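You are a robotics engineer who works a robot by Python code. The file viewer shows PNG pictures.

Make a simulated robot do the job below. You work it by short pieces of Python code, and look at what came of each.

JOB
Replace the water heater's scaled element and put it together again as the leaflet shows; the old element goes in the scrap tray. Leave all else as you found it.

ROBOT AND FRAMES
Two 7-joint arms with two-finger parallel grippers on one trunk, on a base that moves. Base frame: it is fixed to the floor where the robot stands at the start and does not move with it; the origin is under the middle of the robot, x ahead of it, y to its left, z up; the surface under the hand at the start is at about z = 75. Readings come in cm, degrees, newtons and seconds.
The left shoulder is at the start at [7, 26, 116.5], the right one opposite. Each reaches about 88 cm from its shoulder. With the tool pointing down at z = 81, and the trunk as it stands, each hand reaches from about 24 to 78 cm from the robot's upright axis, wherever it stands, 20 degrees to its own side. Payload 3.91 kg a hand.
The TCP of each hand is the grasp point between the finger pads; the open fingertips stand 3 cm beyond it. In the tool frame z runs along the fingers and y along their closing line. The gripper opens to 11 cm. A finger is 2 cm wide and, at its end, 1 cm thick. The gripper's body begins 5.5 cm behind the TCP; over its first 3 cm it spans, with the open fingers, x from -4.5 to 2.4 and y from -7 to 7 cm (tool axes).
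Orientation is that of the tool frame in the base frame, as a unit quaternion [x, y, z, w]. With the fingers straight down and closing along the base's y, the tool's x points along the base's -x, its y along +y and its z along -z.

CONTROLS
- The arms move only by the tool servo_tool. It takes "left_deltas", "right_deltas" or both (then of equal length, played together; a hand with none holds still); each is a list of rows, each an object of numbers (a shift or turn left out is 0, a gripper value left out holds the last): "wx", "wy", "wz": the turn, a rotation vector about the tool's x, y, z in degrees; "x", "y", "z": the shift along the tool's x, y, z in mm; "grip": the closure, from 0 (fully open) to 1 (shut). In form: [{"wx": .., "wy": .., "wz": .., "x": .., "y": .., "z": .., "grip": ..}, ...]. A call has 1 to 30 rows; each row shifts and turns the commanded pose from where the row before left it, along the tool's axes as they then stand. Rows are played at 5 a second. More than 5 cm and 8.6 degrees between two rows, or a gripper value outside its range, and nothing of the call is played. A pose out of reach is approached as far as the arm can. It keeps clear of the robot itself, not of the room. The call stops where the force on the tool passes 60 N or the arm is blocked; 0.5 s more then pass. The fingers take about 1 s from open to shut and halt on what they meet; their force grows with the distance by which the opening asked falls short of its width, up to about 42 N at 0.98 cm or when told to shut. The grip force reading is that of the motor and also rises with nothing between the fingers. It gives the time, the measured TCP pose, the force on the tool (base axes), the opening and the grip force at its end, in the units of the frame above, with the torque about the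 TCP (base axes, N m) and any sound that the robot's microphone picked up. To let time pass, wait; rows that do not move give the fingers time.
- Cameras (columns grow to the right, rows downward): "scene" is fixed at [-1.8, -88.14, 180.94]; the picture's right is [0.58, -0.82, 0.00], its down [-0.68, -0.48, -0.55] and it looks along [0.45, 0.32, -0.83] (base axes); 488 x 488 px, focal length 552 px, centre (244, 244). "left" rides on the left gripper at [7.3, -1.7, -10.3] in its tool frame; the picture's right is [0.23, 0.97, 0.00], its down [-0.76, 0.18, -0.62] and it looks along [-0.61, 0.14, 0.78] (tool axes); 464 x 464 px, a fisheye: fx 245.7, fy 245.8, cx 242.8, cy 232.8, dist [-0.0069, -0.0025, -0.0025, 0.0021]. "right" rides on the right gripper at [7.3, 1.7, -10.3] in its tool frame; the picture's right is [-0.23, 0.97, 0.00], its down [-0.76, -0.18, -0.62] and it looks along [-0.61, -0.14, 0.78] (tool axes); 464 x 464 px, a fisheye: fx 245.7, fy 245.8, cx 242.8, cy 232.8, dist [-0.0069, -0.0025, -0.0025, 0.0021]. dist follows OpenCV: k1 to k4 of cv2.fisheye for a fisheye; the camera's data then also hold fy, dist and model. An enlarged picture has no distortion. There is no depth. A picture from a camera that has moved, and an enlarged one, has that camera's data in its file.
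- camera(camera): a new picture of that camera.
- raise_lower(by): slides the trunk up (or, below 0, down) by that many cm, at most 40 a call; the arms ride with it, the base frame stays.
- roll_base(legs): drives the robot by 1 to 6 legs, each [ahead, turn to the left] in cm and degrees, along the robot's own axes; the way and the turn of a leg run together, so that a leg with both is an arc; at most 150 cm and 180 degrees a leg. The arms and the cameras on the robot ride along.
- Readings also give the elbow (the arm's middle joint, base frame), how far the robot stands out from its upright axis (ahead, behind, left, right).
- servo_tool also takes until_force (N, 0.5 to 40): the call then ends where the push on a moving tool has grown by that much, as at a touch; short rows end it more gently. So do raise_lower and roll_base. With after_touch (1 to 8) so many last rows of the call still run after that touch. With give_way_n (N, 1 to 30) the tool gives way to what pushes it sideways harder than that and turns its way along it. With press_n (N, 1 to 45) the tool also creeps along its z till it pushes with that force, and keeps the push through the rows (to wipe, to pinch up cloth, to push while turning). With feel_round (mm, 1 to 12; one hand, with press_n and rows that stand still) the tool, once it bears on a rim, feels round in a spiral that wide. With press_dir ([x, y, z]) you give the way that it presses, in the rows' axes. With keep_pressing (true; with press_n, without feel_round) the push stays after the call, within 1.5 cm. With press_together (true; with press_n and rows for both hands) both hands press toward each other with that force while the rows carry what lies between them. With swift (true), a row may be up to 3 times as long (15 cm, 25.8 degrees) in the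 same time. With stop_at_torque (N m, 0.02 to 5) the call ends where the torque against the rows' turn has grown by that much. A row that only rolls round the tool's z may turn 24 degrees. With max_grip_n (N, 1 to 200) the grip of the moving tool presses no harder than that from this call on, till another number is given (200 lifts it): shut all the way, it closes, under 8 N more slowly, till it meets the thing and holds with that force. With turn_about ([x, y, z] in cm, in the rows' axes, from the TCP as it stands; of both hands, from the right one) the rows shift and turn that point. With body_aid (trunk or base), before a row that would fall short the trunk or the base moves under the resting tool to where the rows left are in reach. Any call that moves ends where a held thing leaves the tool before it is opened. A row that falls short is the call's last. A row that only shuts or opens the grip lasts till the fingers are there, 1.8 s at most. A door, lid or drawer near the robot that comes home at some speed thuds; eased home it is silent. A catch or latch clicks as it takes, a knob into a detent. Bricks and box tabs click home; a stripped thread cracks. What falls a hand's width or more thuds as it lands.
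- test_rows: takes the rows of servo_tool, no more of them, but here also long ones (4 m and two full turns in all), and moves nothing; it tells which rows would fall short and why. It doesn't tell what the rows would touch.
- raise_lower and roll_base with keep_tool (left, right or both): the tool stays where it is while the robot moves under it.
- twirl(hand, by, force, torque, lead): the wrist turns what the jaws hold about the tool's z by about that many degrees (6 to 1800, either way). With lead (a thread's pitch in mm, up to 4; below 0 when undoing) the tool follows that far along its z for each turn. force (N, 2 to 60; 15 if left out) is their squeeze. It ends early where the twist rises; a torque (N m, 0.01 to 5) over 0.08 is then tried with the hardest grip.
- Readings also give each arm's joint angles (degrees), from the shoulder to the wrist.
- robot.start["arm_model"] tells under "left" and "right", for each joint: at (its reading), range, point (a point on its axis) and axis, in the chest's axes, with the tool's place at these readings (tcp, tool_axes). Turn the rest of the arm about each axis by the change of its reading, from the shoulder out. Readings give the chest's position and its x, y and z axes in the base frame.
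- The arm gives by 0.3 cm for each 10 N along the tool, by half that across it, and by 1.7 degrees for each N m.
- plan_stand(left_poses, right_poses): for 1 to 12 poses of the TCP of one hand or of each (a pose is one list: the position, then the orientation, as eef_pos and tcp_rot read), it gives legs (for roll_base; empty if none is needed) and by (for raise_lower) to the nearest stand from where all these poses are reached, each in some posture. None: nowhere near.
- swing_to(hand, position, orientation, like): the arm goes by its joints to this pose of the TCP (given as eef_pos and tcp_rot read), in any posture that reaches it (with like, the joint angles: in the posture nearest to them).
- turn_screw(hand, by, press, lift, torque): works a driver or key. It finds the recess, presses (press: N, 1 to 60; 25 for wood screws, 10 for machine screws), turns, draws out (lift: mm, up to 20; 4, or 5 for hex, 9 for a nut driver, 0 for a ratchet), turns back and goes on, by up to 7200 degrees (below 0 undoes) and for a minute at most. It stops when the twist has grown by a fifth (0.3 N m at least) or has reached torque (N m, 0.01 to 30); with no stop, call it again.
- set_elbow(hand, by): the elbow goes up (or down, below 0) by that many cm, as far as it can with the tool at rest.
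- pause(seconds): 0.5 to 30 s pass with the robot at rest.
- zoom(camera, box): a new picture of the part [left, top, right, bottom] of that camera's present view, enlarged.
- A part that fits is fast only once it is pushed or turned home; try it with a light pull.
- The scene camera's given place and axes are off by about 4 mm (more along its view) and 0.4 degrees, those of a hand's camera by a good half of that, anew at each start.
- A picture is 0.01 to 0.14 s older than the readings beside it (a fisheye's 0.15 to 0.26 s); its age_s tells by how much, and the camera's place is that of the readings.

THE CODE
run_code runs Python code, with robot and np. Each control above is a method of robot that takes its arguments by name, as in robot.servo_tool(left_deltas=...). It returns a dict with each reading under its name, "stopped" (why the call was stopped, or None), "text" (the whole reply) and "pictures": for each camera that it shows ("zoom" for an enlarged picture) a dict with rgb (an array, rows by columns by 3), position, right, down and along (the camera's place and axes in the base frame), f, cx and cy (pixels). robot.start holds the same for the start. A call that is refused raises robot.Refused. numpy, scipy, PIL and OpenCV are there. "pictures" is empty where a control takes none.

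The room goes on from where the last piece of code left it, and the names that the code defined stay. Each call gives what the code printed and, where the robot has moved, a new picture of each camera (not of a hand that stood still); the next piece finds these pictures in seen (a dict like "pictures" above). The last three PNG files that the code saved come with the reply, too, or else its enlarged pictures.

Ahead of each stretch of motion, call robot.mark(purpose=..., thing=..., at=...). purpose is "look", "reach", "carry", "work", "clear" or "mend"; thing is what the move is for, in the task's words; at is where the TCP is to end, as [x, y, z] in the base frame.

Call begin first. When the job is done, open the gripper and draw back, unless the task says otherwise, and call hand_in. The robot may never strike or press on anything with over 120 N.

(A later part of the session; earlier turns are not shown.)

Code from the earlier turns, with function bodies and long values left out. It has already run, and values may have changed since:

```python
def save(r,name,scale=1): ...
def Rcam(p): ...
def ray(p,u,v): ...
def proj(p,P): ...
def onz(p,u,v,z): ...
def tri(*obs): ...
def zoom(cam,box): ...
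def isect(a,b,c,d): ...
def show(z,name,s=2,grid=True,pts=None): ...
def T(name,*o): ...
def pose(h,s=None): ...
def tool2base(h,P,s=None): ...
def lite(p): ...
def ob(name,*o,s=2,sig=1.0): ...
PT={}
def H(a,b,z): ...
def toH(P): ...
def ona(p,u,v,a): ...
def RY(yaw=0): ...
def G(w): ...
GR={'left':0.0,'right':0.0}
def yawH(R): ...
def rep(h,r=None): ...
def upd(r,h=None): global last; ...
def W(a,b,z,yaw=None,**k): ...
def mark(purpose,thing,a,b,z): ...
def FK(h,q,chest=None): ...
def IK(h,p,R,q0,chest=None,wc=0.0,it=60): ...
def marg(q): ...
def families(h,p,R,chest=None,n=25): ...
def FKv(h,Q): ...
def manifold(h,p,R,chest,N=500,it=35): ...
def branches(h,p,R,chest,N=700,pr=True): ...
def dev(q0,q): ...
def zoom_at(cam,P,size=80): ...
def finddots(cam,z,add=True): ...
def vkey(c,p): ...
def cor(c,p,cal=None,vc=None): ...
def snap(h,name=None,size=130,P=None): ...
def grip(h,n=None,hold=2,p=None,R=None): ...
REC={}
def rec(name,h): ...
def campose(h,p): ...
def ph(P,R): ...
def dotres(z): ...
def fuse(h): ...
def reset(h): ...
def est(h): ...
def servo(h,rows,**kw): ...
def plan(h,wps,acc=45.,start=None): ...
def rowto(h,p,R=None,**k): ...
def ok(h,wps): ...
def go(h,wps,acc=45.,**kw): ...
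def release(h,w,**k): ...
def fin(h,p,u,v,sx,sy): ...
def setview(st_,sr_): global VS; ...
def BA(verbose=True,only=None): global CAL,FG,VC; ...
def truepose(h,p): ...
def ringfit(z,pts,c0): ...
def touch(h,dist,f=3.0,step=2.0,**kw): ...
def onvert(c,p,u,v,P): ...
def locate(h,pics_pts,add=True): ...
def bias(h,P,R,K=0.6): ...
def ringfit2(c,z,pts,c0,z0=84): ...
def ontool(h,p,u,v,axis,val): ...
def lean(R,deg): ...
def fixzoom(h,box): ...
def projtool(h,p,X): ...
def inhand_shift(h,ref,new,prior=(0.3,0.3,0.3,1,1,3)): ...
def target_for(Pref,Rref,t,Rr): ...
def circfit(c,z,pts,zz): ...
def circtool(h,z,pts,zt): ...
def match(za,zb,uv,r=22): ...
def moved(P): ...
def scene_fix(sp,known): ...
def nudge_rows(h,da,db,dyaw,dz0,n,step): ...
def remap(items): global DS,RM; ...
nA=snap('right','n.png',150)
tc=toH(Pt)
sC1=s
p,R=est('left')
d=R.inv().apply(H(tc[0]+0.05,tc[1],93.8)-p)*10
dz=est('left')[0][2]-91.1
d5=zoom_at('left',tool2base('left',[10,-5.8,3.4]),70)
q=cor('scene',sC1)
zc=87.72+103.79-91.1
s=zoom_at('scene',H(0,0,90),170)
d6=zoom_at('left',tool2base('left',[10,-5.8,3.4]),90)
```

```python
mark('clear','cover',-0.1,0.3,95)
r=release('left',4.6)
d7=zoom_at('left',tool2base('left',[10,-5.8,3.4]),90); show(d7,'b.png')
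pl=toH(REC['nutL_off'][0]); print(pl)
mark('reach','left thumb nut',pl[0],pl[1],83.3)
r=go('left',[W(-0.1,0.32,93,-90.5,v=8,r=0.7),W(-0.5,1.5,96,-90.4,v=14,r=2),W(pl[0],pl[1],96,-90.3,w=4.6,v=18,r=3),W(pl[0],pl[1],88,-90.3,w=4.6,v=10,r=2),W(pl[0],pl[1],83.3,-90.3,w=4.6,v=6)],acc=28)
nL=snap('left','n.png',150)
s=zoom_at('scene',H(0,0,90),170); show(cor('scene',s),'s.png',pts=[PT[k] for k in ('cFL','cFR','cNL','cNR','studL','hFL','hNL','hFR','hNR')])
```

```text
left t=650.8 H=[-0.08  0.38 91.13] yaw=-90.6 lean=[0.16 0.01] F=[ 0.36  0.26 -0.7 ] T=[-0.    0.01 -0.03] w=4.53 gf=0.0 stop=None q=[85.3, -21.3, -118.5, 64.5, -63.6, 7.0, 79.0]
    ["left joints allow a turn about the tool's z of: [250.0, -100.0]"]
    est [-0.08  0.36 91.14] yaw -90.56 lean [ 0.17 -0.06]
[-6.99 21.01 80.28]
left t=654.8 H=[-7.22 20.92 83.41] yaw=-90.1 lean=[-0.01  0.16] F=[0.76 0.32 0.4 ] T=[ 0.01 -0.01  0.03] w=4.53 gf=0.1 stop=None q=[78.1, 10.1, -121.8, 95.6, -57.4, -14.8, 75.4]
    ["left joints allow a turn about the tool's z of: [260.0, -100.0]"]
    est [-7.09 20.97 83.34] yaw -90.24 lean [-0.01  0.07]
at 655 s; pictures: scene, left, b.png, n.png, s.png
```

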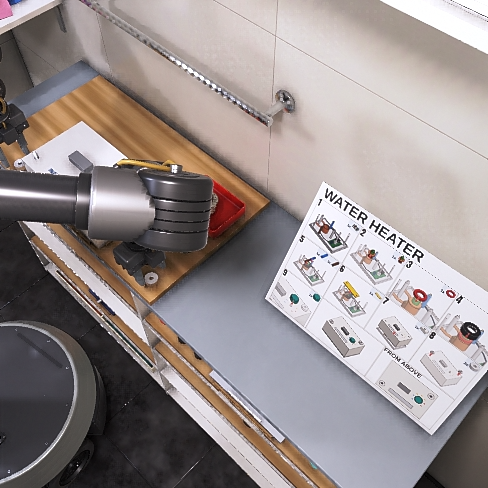

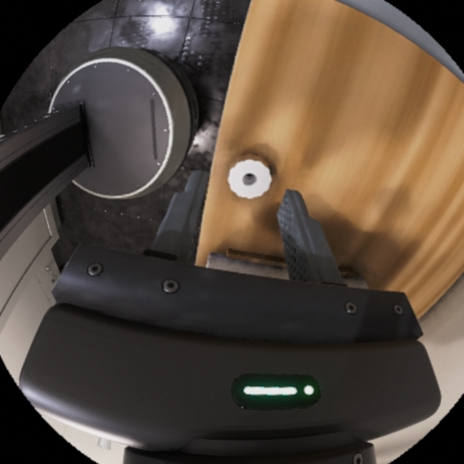

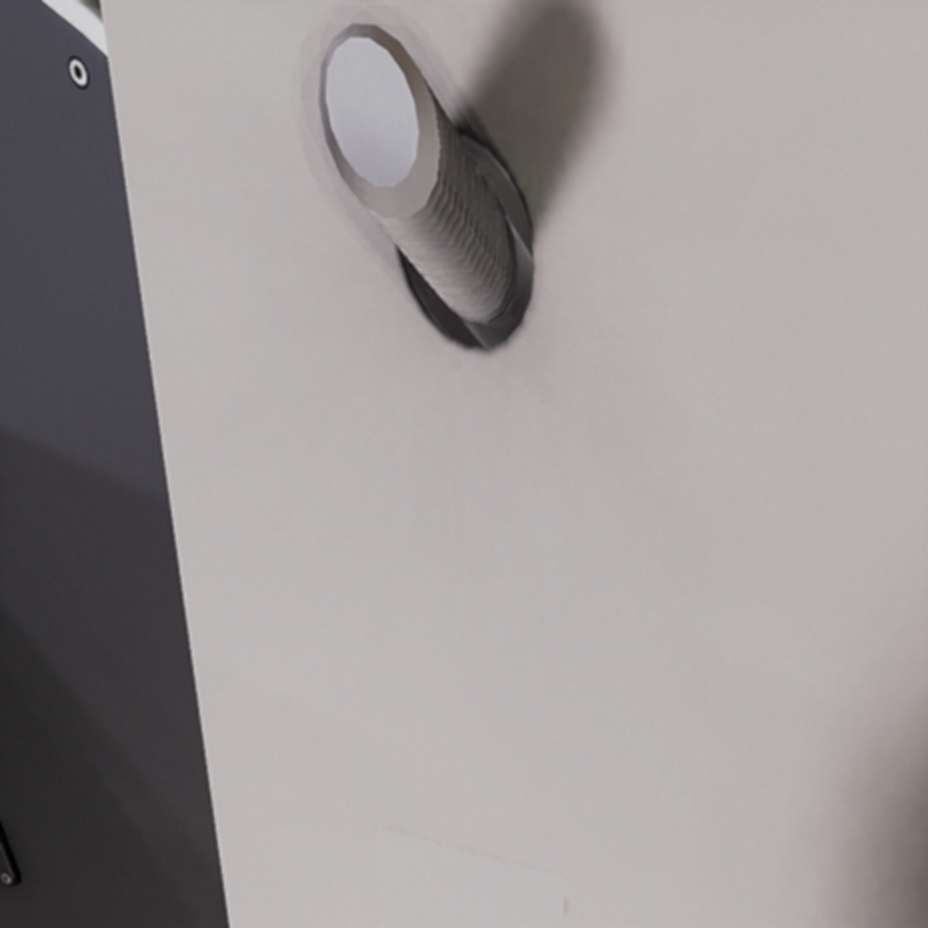

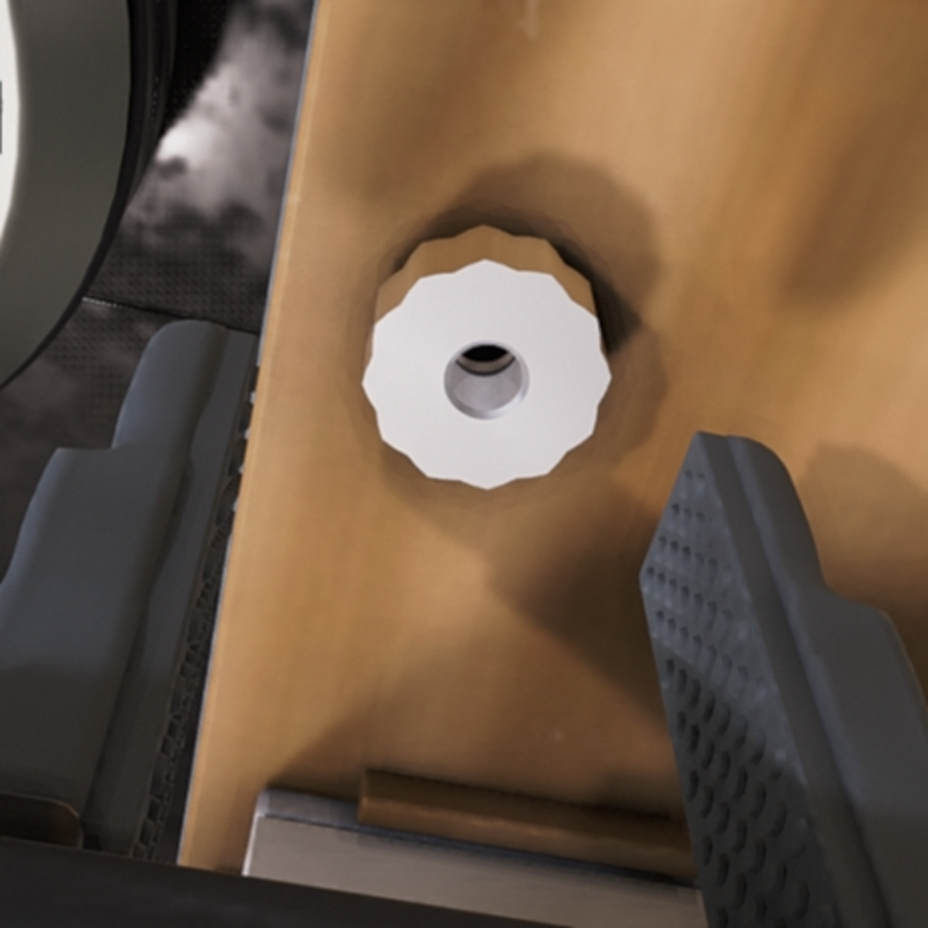

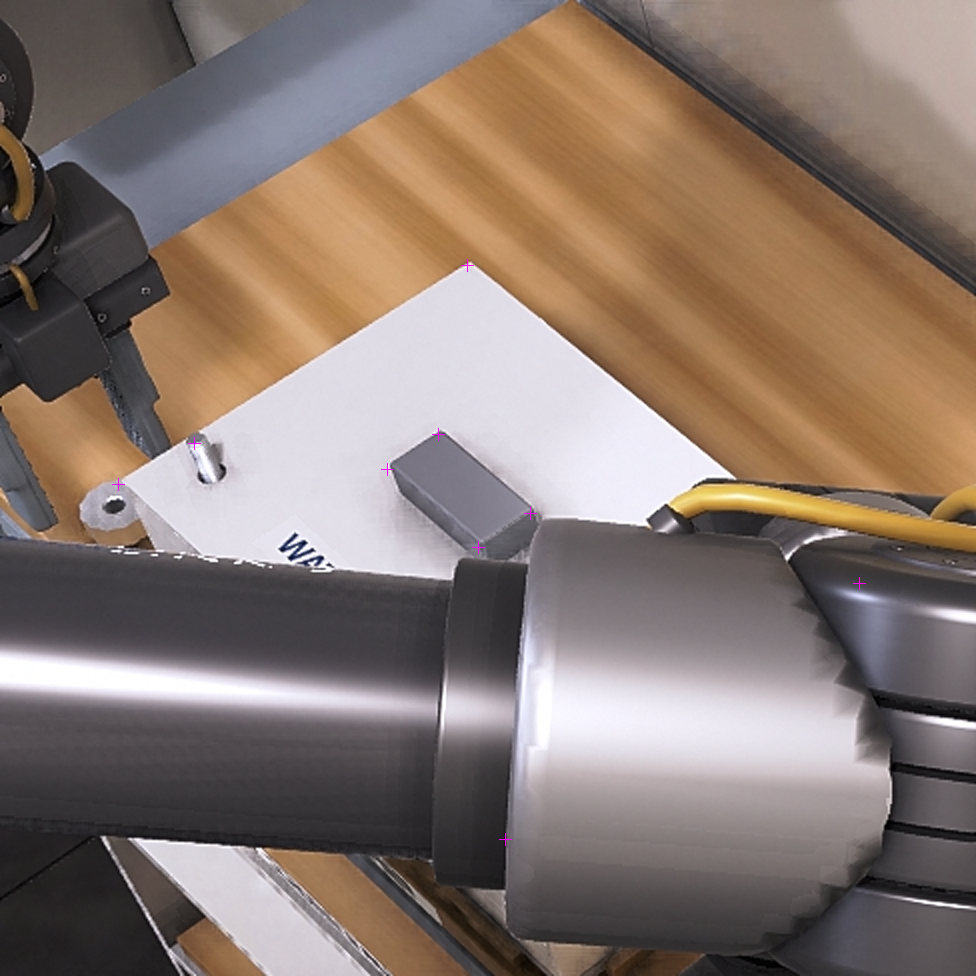

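```python
vR=[(468,220),(535,241),(575,283),(588,340),(571,393),(524,433),(465,446),(408,432),(362,391),(345,335),(360,277),(405,236)]
vL=[(485,259),(549,275),(595,319),(612,377),(596,433),(549,475),(489,490),(430,478),(381,438),(362,383),(375,323),(419,277)]
def star(h,z,v,zt):
    X=np.array([ontool(h,z,u,w,2,zt)[:2] for u,w in v]); c,e=circtool(h,z,v,zt)
    an=np.degrees(np.arctan2(*(X-c[:2]).T[::-1])); m=np.degrees(np.angle(np.exp(1j*np.radians(an*12)).mean()))/12
    return c.round(3),round(e,3),round(m,1)
for zt in (4.9,5.0,5.1): print(zt,star('right',nA,vR,zt),star('left',nL,vL,zt))
print('bottom vertex R',ontool('right',nA,470,187,2,6.45),'top',ontool('right',nA,468,220,2,5.0))
print('bottom vertex L',ontool('left',nL,485,226,2,6.45),'top',ontool('left',nL,485,259,2,5.0))
print(circtool('right',nA,[(425,338),(467,299),(509,338),(467,377)],5.0),circtool('left',nL,[(444,380),(486,342),(529,380),(486,418)],5.0))
for k in ('nutR_on','nutR_free','nutR_off','nutL_on','nutL_free','nutL_off'): print(k,ph(*REC[k][:2]),REC[k][2])
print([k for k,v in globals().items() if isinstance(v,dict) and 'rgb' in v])
```

```text
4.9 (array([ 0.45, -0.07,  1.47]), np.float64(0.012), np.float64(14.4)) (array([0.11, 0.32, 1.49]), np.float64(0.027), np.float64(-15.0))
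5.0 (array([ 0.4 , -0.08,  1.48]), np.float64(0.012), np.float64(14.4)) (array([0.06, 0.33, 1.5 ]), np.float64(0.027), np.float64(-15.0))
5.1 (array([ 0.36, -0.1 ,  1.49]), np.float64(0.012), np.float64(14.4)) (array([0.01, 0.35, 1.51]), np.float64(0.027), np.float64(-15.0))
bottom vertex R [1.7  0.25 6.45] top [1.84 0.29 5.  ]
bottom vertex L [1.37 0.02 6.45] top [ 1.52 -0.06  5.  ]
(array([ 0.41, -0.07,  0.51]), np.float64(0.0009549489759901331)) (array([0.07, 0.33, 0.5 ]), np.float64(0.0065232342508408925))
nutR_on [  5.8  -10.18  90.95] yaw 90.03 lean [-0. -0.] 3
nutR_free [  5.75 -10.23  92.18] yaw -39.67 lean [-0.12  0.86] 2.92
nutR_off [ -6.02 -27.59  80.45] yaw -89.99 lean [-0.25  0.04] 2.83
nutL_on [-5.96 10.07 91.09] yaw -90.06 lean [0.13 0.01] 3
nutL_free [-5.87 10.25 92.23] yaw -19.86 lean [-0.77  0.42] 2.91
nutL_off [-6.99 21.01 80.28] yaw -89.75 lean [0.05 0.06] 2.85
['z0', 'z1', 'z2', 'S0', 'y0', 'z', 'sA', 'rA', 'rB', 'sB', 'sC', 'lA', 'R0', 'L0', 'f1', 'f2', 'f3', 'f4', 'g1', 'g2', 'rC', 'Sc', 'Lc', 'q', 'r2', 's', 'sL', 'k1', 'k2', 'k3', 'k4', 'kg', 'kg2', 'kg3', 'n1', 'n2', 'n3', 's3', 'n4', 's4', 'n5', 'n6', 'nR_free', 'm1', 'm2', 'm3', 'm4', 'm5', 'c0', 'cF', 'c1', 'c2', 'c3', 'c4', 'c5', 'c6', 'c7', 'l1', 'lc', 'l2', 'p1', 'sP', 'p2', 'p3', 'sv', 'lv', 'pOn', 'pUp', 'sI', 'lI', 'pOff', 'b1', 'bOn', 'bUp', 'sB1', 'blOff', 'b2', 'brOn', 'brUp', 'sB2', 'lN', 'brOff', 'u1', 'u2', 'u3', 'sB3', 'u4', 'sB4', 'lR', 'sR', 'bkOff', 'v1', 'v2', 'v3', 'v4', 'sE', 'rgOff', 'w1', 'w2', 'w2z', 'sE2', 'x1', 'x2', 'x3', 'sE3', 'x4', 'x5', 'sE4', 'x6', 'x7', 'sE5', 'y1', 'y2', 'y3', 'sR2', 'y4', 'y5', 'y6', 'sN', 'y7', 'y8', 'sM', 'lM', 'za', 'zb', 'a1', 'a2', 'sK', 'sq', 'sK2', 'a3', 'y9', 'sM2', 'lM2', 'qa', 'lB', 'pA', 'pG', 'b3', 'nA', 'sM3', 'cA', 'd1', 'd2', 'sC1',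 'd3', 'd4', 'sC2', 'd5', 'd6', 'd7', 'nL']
at 655 s; pictures: none, as the robot has not moved
```

```python
mark('reach','right thumb nut',-6.06,-27.24,80.3)
r=servo('right',[{'x':3.9,'y':-0.85,'wz':-0.5,'z':6},{'z':6},{'z':6},{'z':6},{'z':4},{'z':2.8}],until_force=3)
if r['stopped']: raise RuntimeError('touch')
r=grip('right',25)
e1=snap('right','a.png',110)
ps=toH(PT['studR'])+[0.05,0.02,0]
if 2.6<r['right_gripper_width']<3.1:
    mark('carry','right thumb nut',ps[0],ps[1],94.0)
    p0=toH(est('right')[0])
    r=go('right',[W(p0[0],p0[1],85,-90,v=12,r=1.5),W(-4,-24.5,96.5,-90,v=18,r=4),W(ps[0],ps[1],96.8,-90,v=14,r=1.5),W(ps[0],ps[1],94.0,-90,v=5)],acc=28)
    e2=zoom_at('right',tool2base('right',[1.5,0,4]),230); show(cor('right',e2),'b.png',pts=[PT[k] for k in ('or1','or2','or3','red1','red2','blue1','blue2','shaft','studR')])
    sN1=zoom_at('scene',H(4,-9,90),60); show(cor('scene',sN1),'s.png',pts=[PT[k] for k in ('or1','or2','or3','red1','red2','blue1','blue2','shaft','studR','cFR')])
```

```text
right t=656.6 H=[ -6.07 -27.33  80.14] yaw=-89.3 lean=[0.4  0.12] F=[0.18 0.13 0.1 ] T=[-0.01  0.02  0.  ] w=4.69 gf=0.1 stop=None q=[69.5, 52.4, -119.6, 106.0, -47.4, -23.7, -123.9]
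    ["right joints allow a turn about the tool's z of: [300.0, -50.0]"]
    est [ -6.06 -27.26  80.25] yaw -89.40 lean [0.18 0.04]
right t=658.2 H=[ -6.02 -27.36  80.17] yaw=-89.3 lean=[0.4  0.12] F=[0.26 0.24 0.1 ] T=[-0.01  0.03  0.  ] w=2.9 gf=22.4 stop=None q=[69.6, 52.5, -119.6, 105.9, -47.4, -23.5, -123.9]
    ["right joints allow a turn about the tool's z of: [300.0, -50.0]"]
    est [ -6.05 -27.3   80.22] yaw -89.38 lean [0.26 0.07]
right t=661.8 H=[  5.81 -10.18  94.14] yaw=-90.0 lean=[ 0.09 -0.07] F=[-0.11  0.08  0.  ] T=[ 0.   -0.02 -0.02] w=2.9 gf=22.3 stop=None q=[88.4, 28.7, -110.5, 97.9, -69.2, -4.3, -102.2]
    ["right joints allow a turn about the tool's z of: [280.0, -70.0]"]
    est [  5.68 -10.22  94.05] yaw -89.99 lean [ 0.03 -0.02]
at 662 s; pictures: scene, right, a.png, b.png, s.png
```

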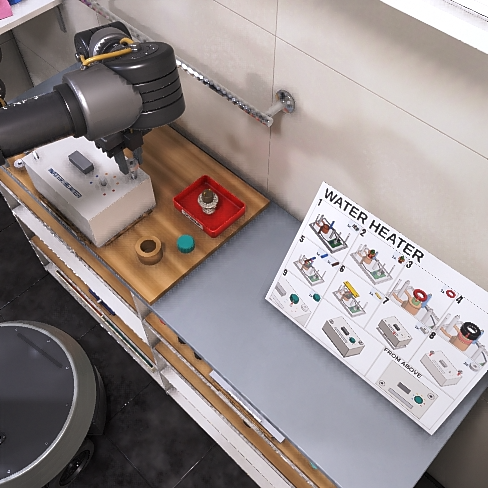

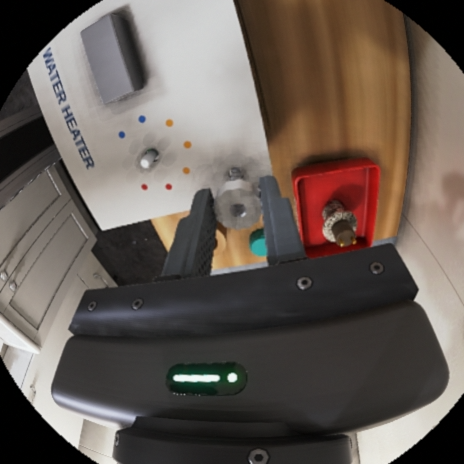

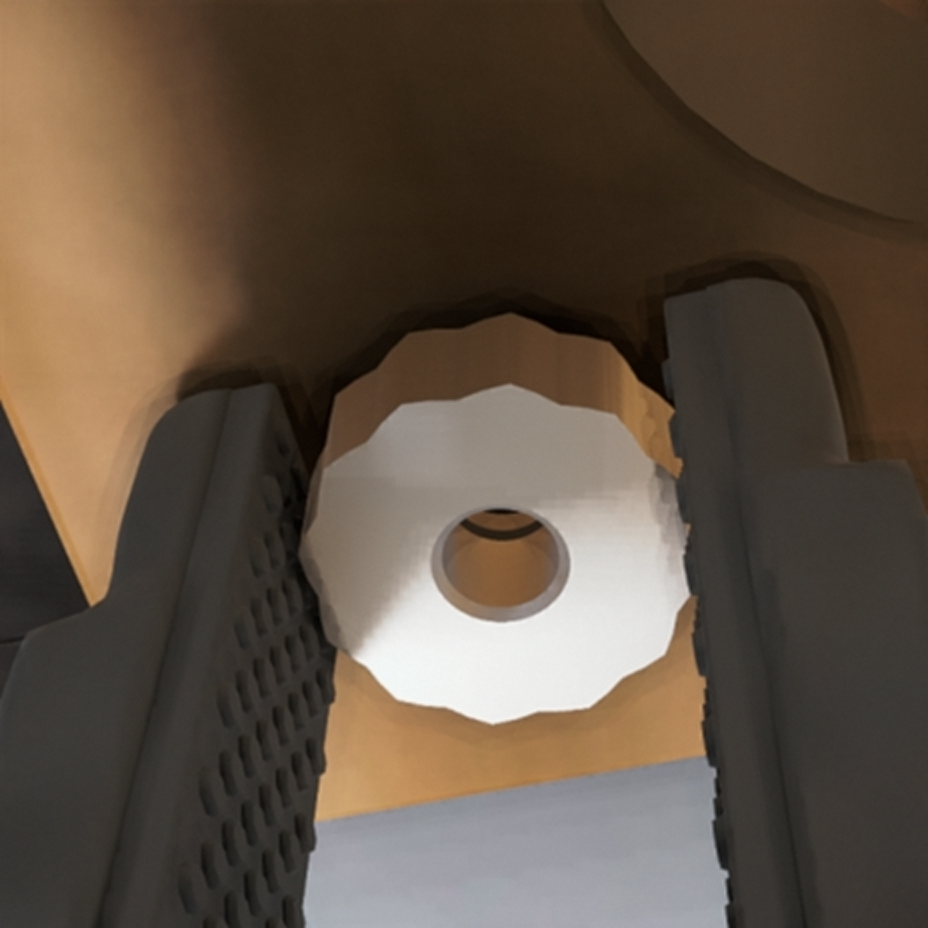

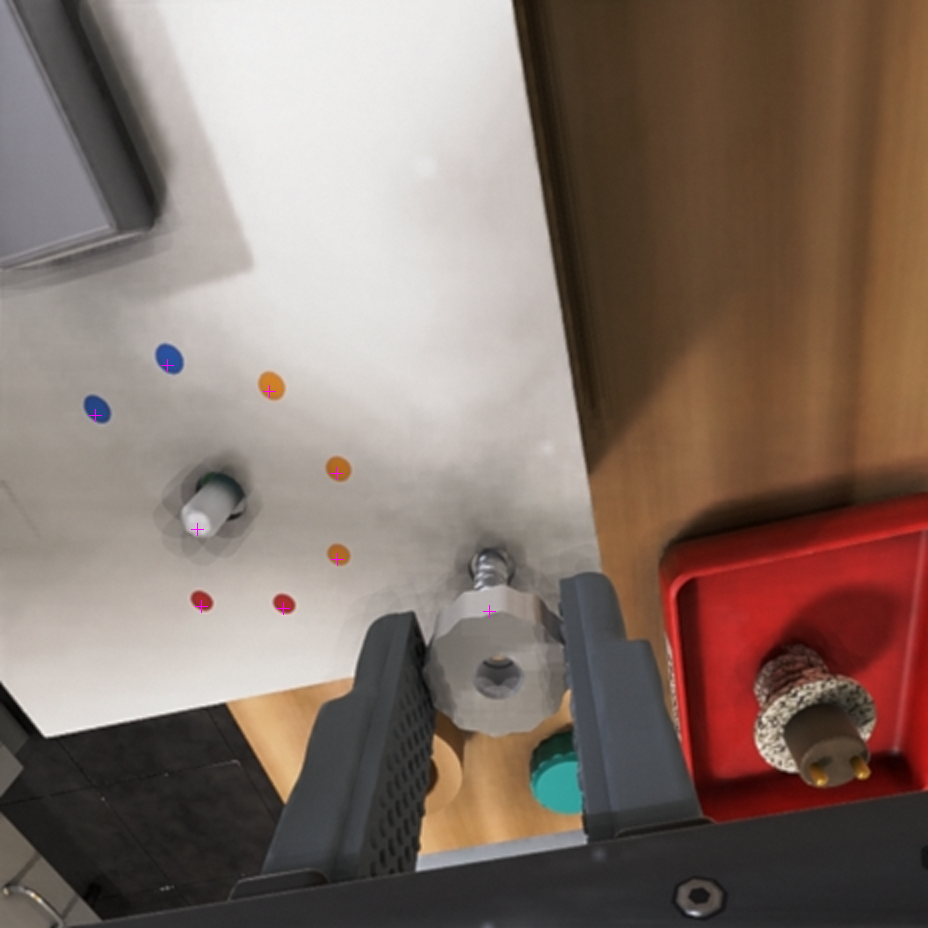

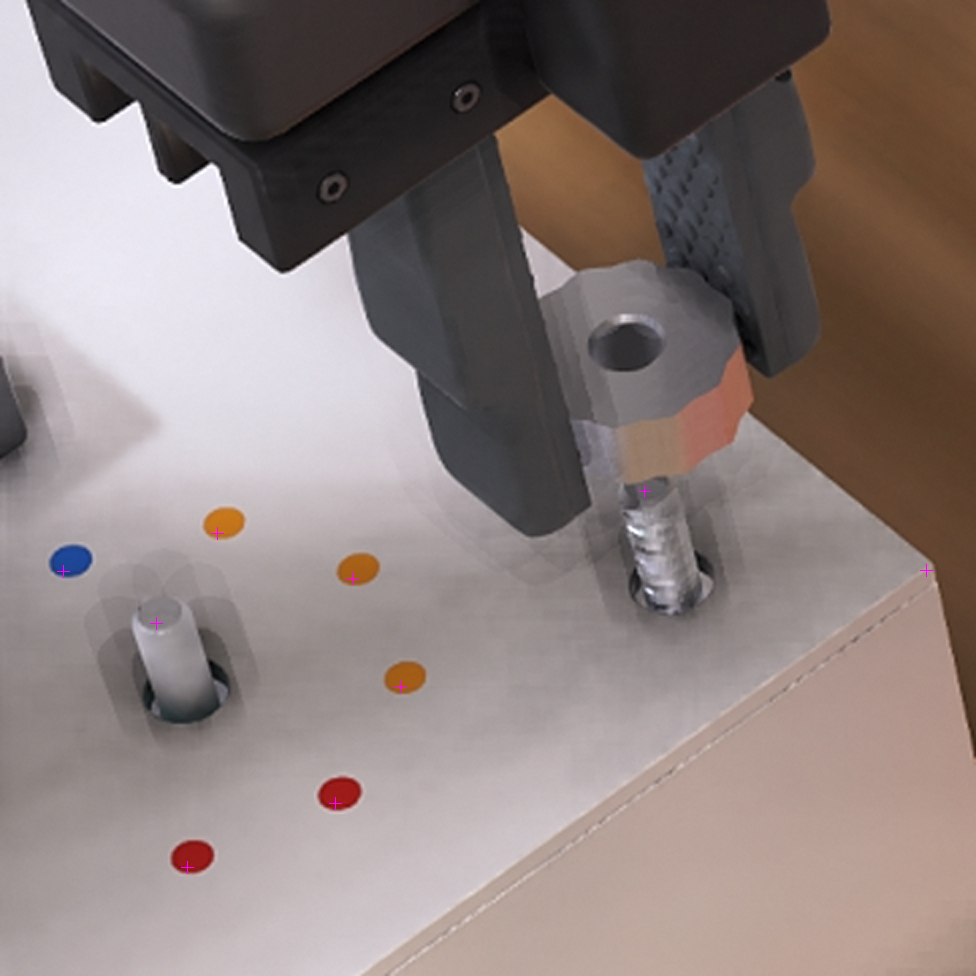

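```python
e3=zoom_at('right',tool2base('right',[0.3,0,4.3]),80); show(e3,'b.png')
P,R=locate('right',[(e2,'blue1',97,409),(e2,'blue2',169,358),(e2,'or1',272,386),(e2,'or2',339,469),(e2,'or3',339,555),(e2,'red1',284,604),(e2,'red2',202,601),(e2,'shaft',196,522)])
print('stud in tool',R.inv().apply(PT['studR']-P),'hole',ontool('right',e2,491,566,2,toH(P)[2]-87.72))
vv=[(510,383),(612,414),(696,596),(590,709),(493,724),(398,701),(322,632),(301,551),(324,470),(401,404)]
for zt in (1.85,1.95,2.05): print(zt,star('right',e1,[vv[i] for i in (0,1,3,4,5,8,9)],zt),circtool('right',e1,[(432,563),(502,505),(570,563),(500,622)],zt))
q=scene_fix(sN1,[('blue2',71,560),('or1',224,522),('or2',358,568),('or3',405,677),('red1',340,793),('red2',192,856),('shaft',160,613)])
for zt in (92.0,92.1,92.2): print(zt,toH(onz(q,626/2,342/2,zt)))
print('stud',toH(onz(q,648/2,486/2,89.66)),'hole',toH(onz(q,672/2,585/2,87.7)),toH(PT['studR']))
```

```text
true [  5.72 -10.19  94.18] yaw -90.05 lean [ 0.1  -0.05] res [-0.2  0.3 -0.4  0.4 -0.6 -0.3 -0.5 -0.4 -0.  -0.4  0.3 -0.2  0.1  0.1  1.2  0.9] | est [  5.68 -10.22  94.05] yaw -89.99 lean [ 0.03 -0.02]
stud in tool [-0.07 -0.16  4.52] hole [ 0.03 -0.19  6.46]
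1.85 (array([-0.32, -0.03,  1.53]), np.float64(0.008), np.float64(-14.3)) (array([-0.32, -0.02,  0.52]), np.float64(0.00324118799701667))
1.95 (array([-0.38, -0.04,  1.54]), np.float64(0.008), np.float64(-14.3)) (array([-0.38, -0.04,  0.53]), np.float64(0.003267608689999091))
2.05 (array([-0.45, -0.06,  1.55]), np.float64(0.008), np.float64(-14.3)) (array([-0.44, -0.06,  0.53]), np.float64(0.0032940293242964547))
scene nudge [ 2.85 -5.1 ] [array([ 1.1, -0.5]), array([ 0.5, -0.2]), array([0.2, 0.1]), array([-0.3,  0.5]), array([-0.3,  0.1]), array([-0.4, -0.3]), array([-0.8,  0.2])]
92.0 [  5.86 -10.03  92.  ]
92.1 [  5.82 -10.11  92.1 ]
92.2 [  5.77 -10.2   92.2 ]
stud [  5.5  -10.31  89.66] hole [  5.47 -10.34  87.7 ] [  5.57 -10.26  89.66]
at 662 s; pictures: b.png
```

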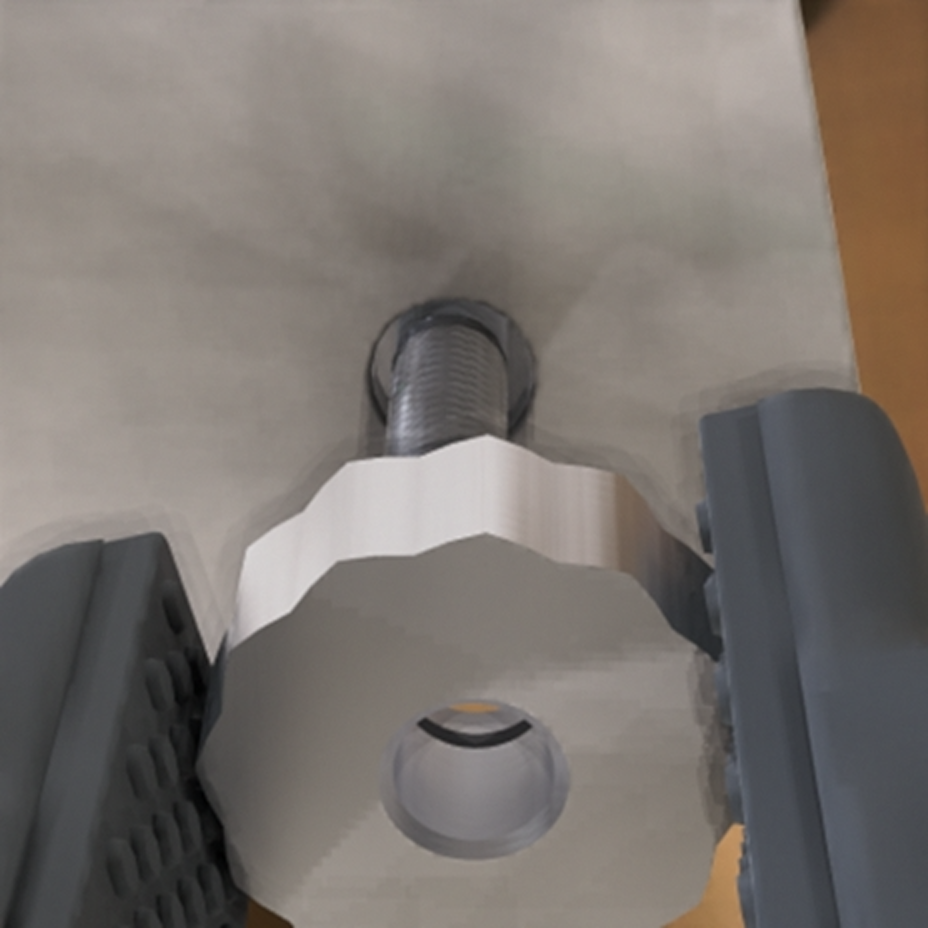

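```python
mark('carry','right thumb nut',5.51,-10.04,91.4)
r=servo('right',nudge_rows('right',-0.17,0.18,0.0,0.3,17,1.6),until_force=3)
e4=zoom_at('right',tool2base('right',[0.3,0,2.5]),100); show(e4,'b.png')
s=zoom_at('scene',H(4,-9,90),60); show(cor('scene',s),'s.png',pts=[PT[k] for k in ('or1','or2','or3','red1','red2','blue1','blue2','shaft','studR','cFR')])
```

```text
right t=665.8 H=[  5.51 -10.05  91.28] yaw=-90.0 lean=[ 0.09 -0.07] F=[-0.22  1.38 -1.8 ] T=[ 0.05 -0.01  0.01] w=2.9 gf=23.5 stop=stopped in row 17 (right hand): the force on the tool changed by as much as was asked; the commanded pose now lies on the row's line, as far along as the tool got q=[85.5, 28.0, -111.3, 95.7, -67.1, -6.3, -103.7]
    ["right joints allow a turn about the tool's z of: [280.0, -70.0]", "stopped in row 17 (right hand): the force on the tool changed by as much as was asked; the commanded pose now lies on the row's line, as far along as the tool got"]
    est [  5.51 -10.05  91.28] yaw -89.98 lean [ 0.09 -0.07]
at 666 s; pictures: scene, right, b.png, s.png
```

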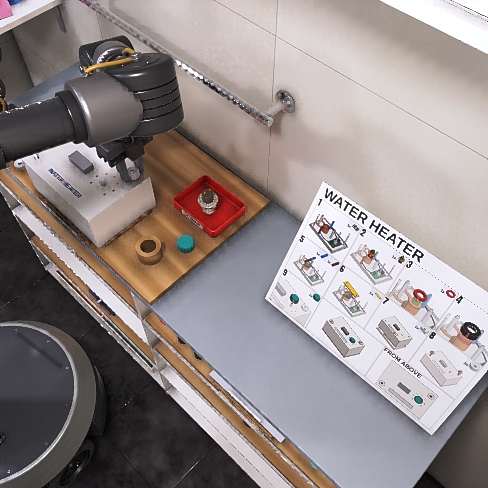

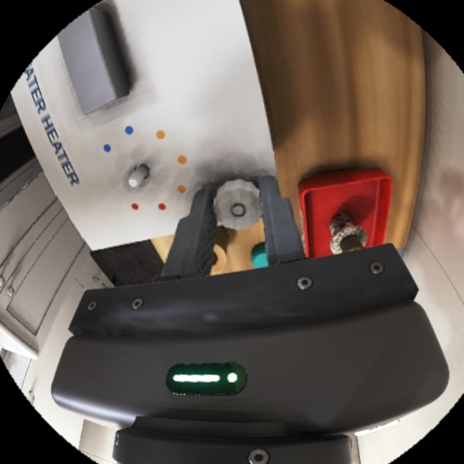

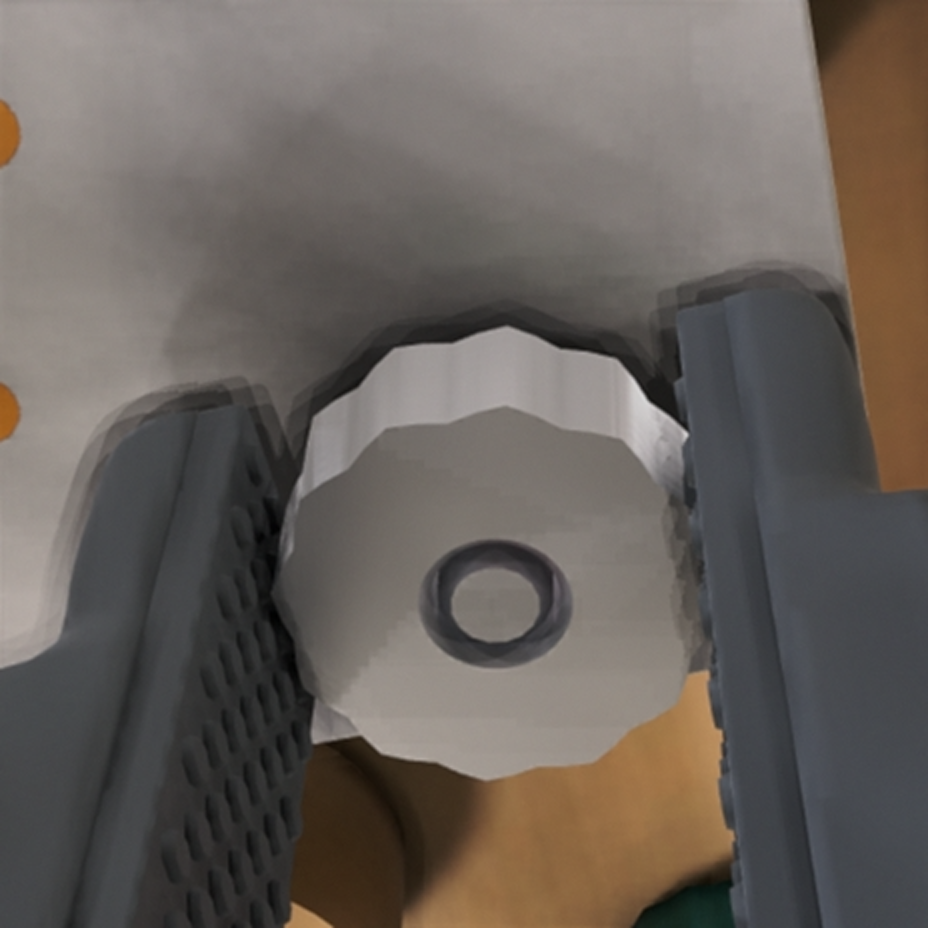

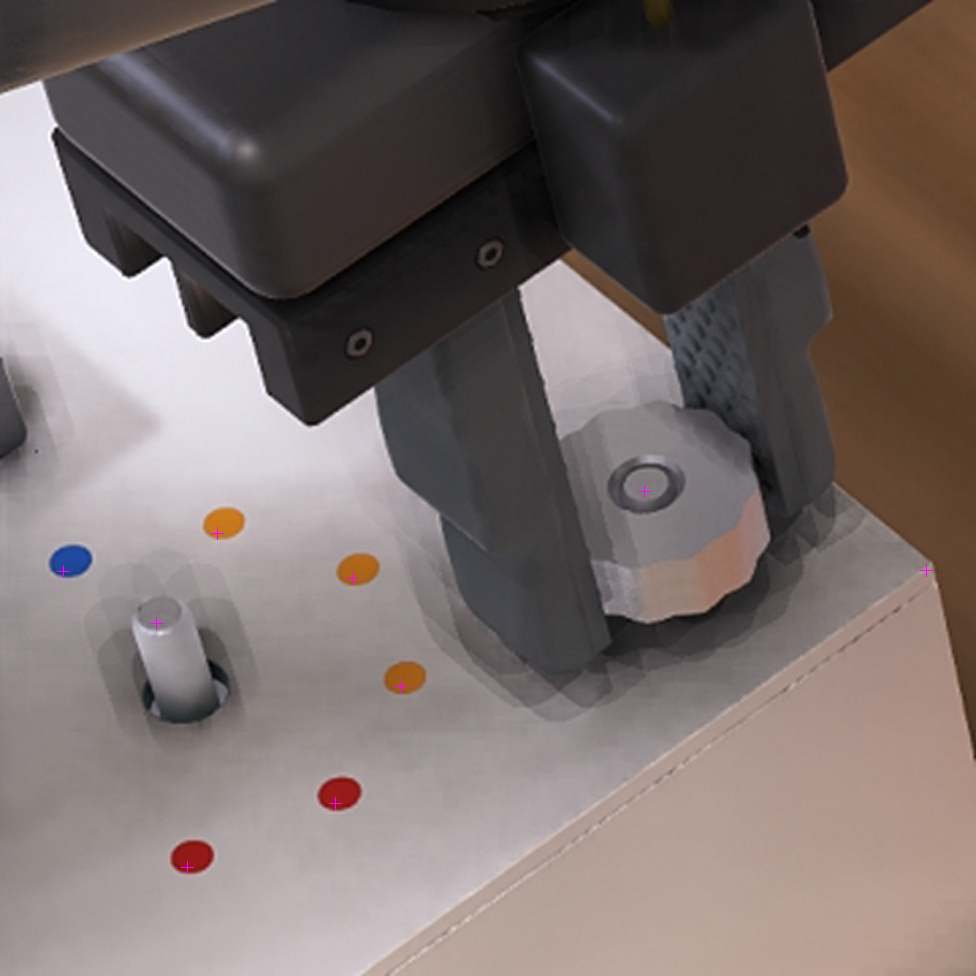

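```python
print(circtool('right',e4,[(420,603),(496,539),(573,603),(496,668)],1.72), circtool('right',e4,[(451,604),(496,565),(540,604),(496,642)],1.72))
mark('work','right thumb nut',5.5,-10.3,91.2)
r=servo('right',[{'wz':12,'z':0.05}]+[{'wz':20,'z':0.083}]*11+[{'wz':8,'z':0.03}],turn_about=[-0.23,-0.01,0],press_n=3,stop_at_torque=0.3)
e5=zoom_at('right',tool2base('right',[0.3,0,2.5]),100); show(e5,'b.png')
s=zoom_at('scene',H(4,-9,90),60); show(cor('scene',s),'s.png',pts=[PT[k] for k in ('or1','or2','or3','red1','red2','blue1','blue2','shaft','studR','cFR')])
```

```text
(array([-0.23,  0.01,  0.52]), np.float64(0.0016417037796744305)) (array([-0.22,  0.  ,  0.3 ]), np.float64(0.004892134436369544))
right t=668.8 H=[  5.47 -10.34  91.25] yaw=29.7 lean=[0.29 0.22] F=[2.57 1.02 2.1 ] T=[ 0.04  0.04 -0.01] w=2.9 gf=22.3 stop=None q=[71.1, 30.7, -85.9, 93.3, -84.9, -16.6, 130.6]
    ["right joints allow a turn about the tool's z of: [40.0, -320.0]"]
    est [  5.47 -10.34  91.25] yaw 29.72 lean [0.29 0.22]
at 669 s; pictures: scene, right, b.png, s.png
```

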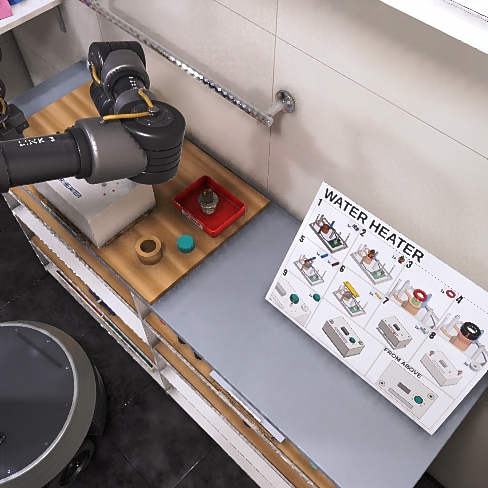

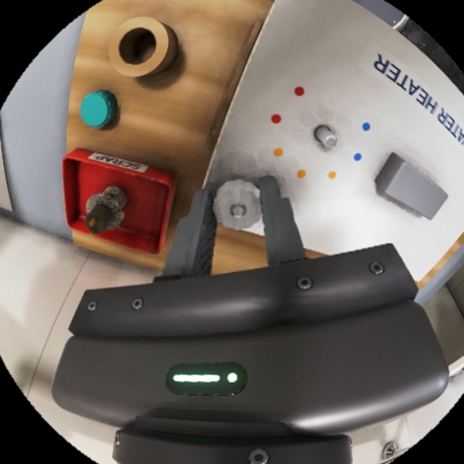

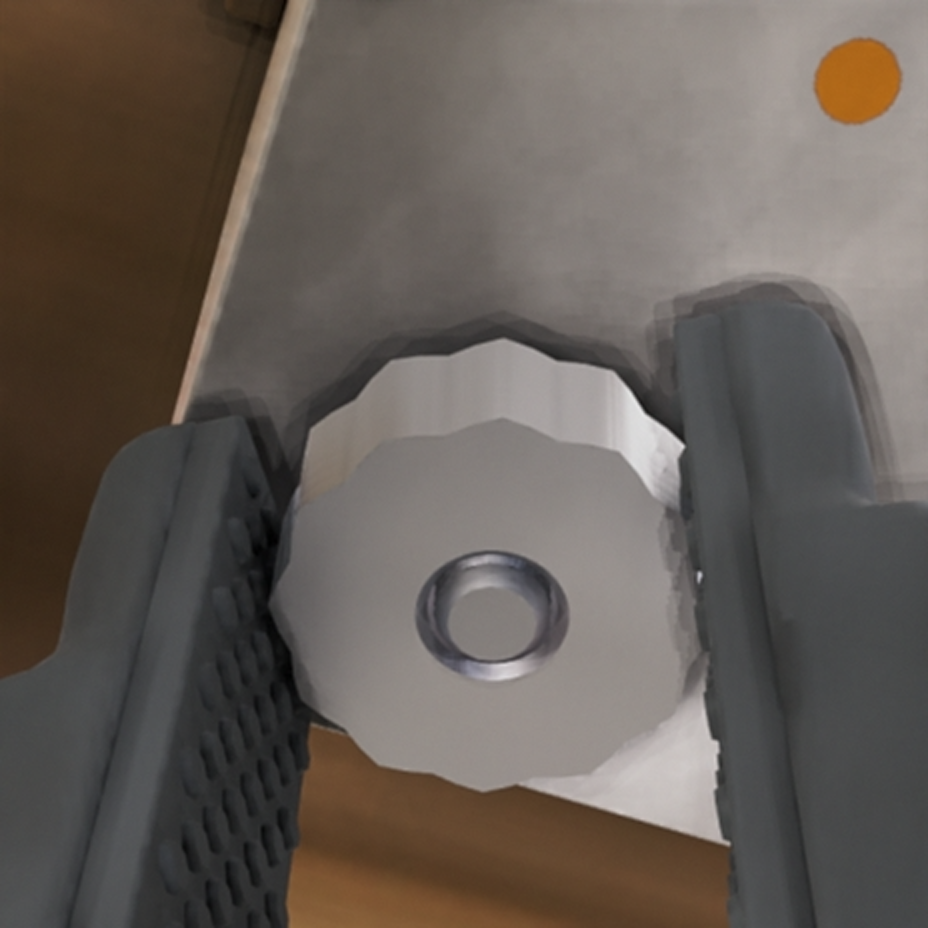

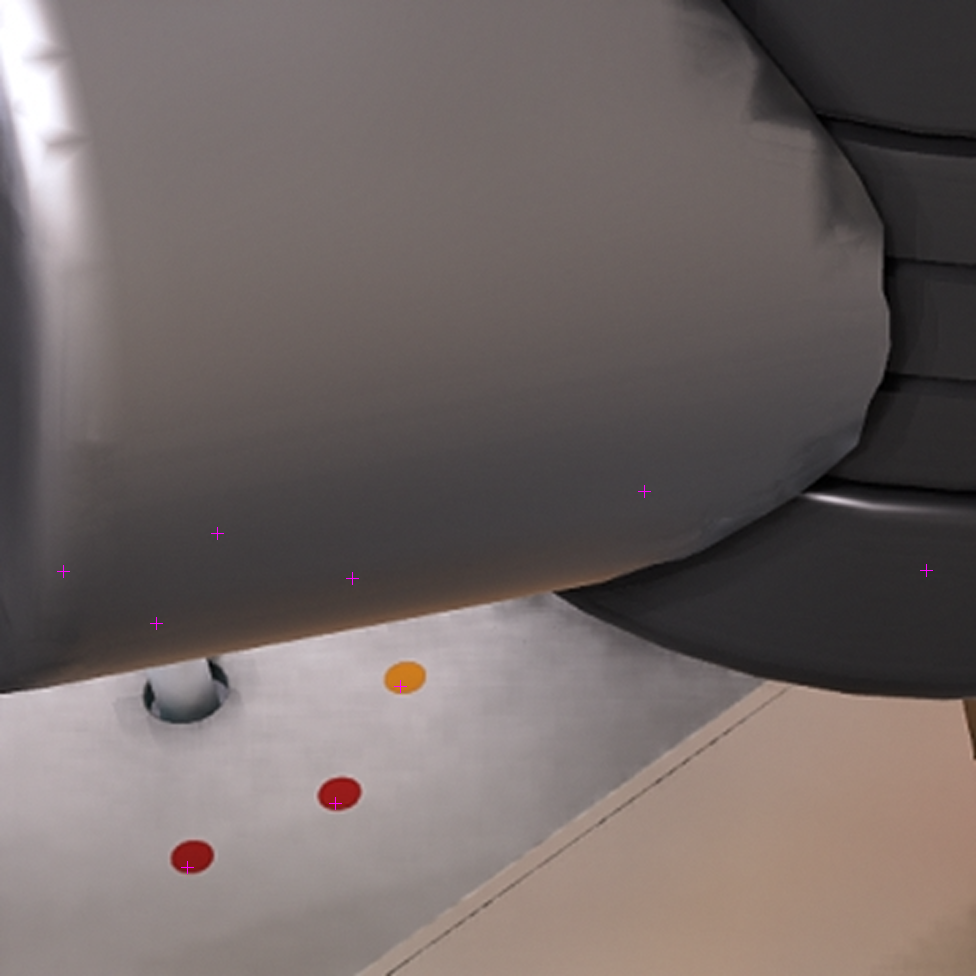

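```python
mark('work','right thumb nut',5.6,-10.2,91.05)
r=servo('right',[{'grip':G(3.8)},{'x':-2.3,'z':-3.0,'wz':-8}]+[{'wz':-22}]*10+[{'wz':-12}])
e6=zoom_at('right',tool2base('right',[0.3,0,2.5]),100); show(e6,'b.png')
```

```text
right t=672.4 H=[  5.44 -10.28  91.37] yaw=-89.8 lean=[0.16 0.01] F=[-0.9  -0.04  0.9 ] T=[-0.01 -0.01  0.01] w=3.79 gf=0.0 stop=None q=[91.7, 25.8, -122.6, 97.6, -58.2, -2.6, -100.5]
    ["right joints allow a turn about the tool's z of: [280.0, -80.0]"]
    est [  5.55 -10.26  91.45] yaw -90.03 lean [0.22 0.11]
at 672 s; pictures: scene, right, b.png
```

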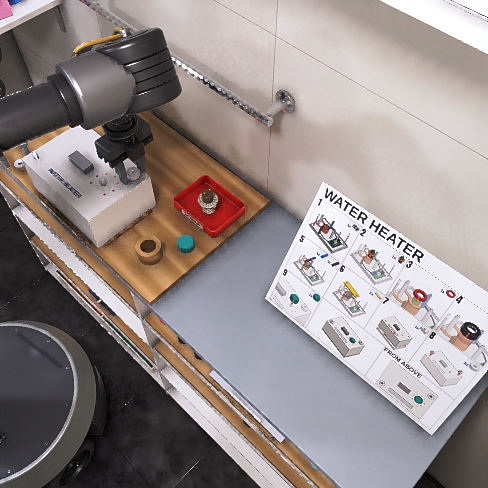

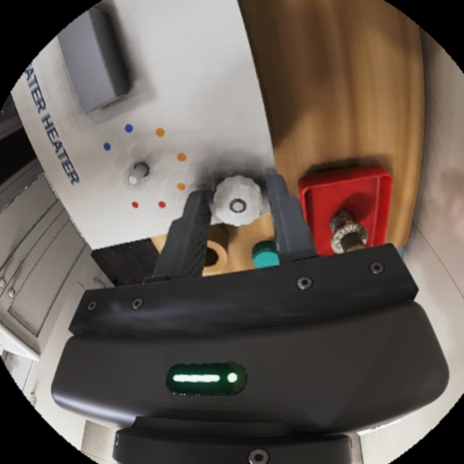

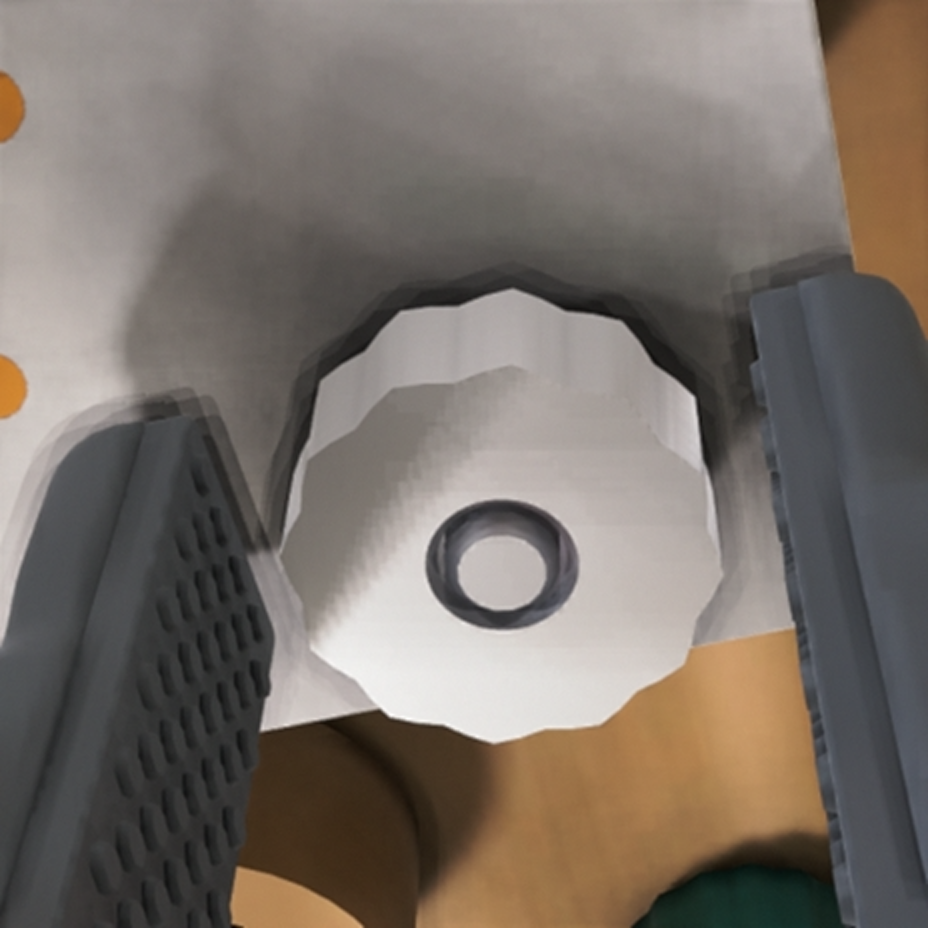

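```python
for zt in (1.9,2.0,2.1): print(zt,circtool('right',e6,[(425,565),(502,499),(579,565),(502,630)],zt))
c,_=circtool('right',e6,[(425,565),(502,499),(579,565),(502,630)],2.0)
if np.hypot(*c[:2])<0.12:
    r=robot.twirl(hand='right',by=1500,force=20,torque=0.4,lead=1.5); upd(r,'right'); reset('right'); GR['right']=G(r['right_gripper_width'])
    e7=zoom_at('right',tool2base('right',[0.3,0,2.5]),100); show(e7,'b.png')
```

```text
1.9 (array([-0.05,  0.02,  0.52]), np.float64(0.0005549411499597978))
2.0 (array([-0.11,  0.01,  0.53]), np.float64(0.0005594464098092056))
2.1 (array([-0.17, -0.01,  0.53]), np.float64(0.0005639516714407433))
right t=733.4 H=[  5.59 -10.28  91.  ] yaw=9.8 lean=[0.11 0.02] F=[ 0.15 -0.28  0.2 ] T=[-0.02 -0.01 -0.02] w=4.31 gf=0.1 stop=None q=[72.5, 30.3, -88.0, 92.7, -83.8, -15.4, 150.5]
    ['fingers rolled: 1160.0', 'strokes: 7']
at 733 s; pictures: scene, right, b.png
```

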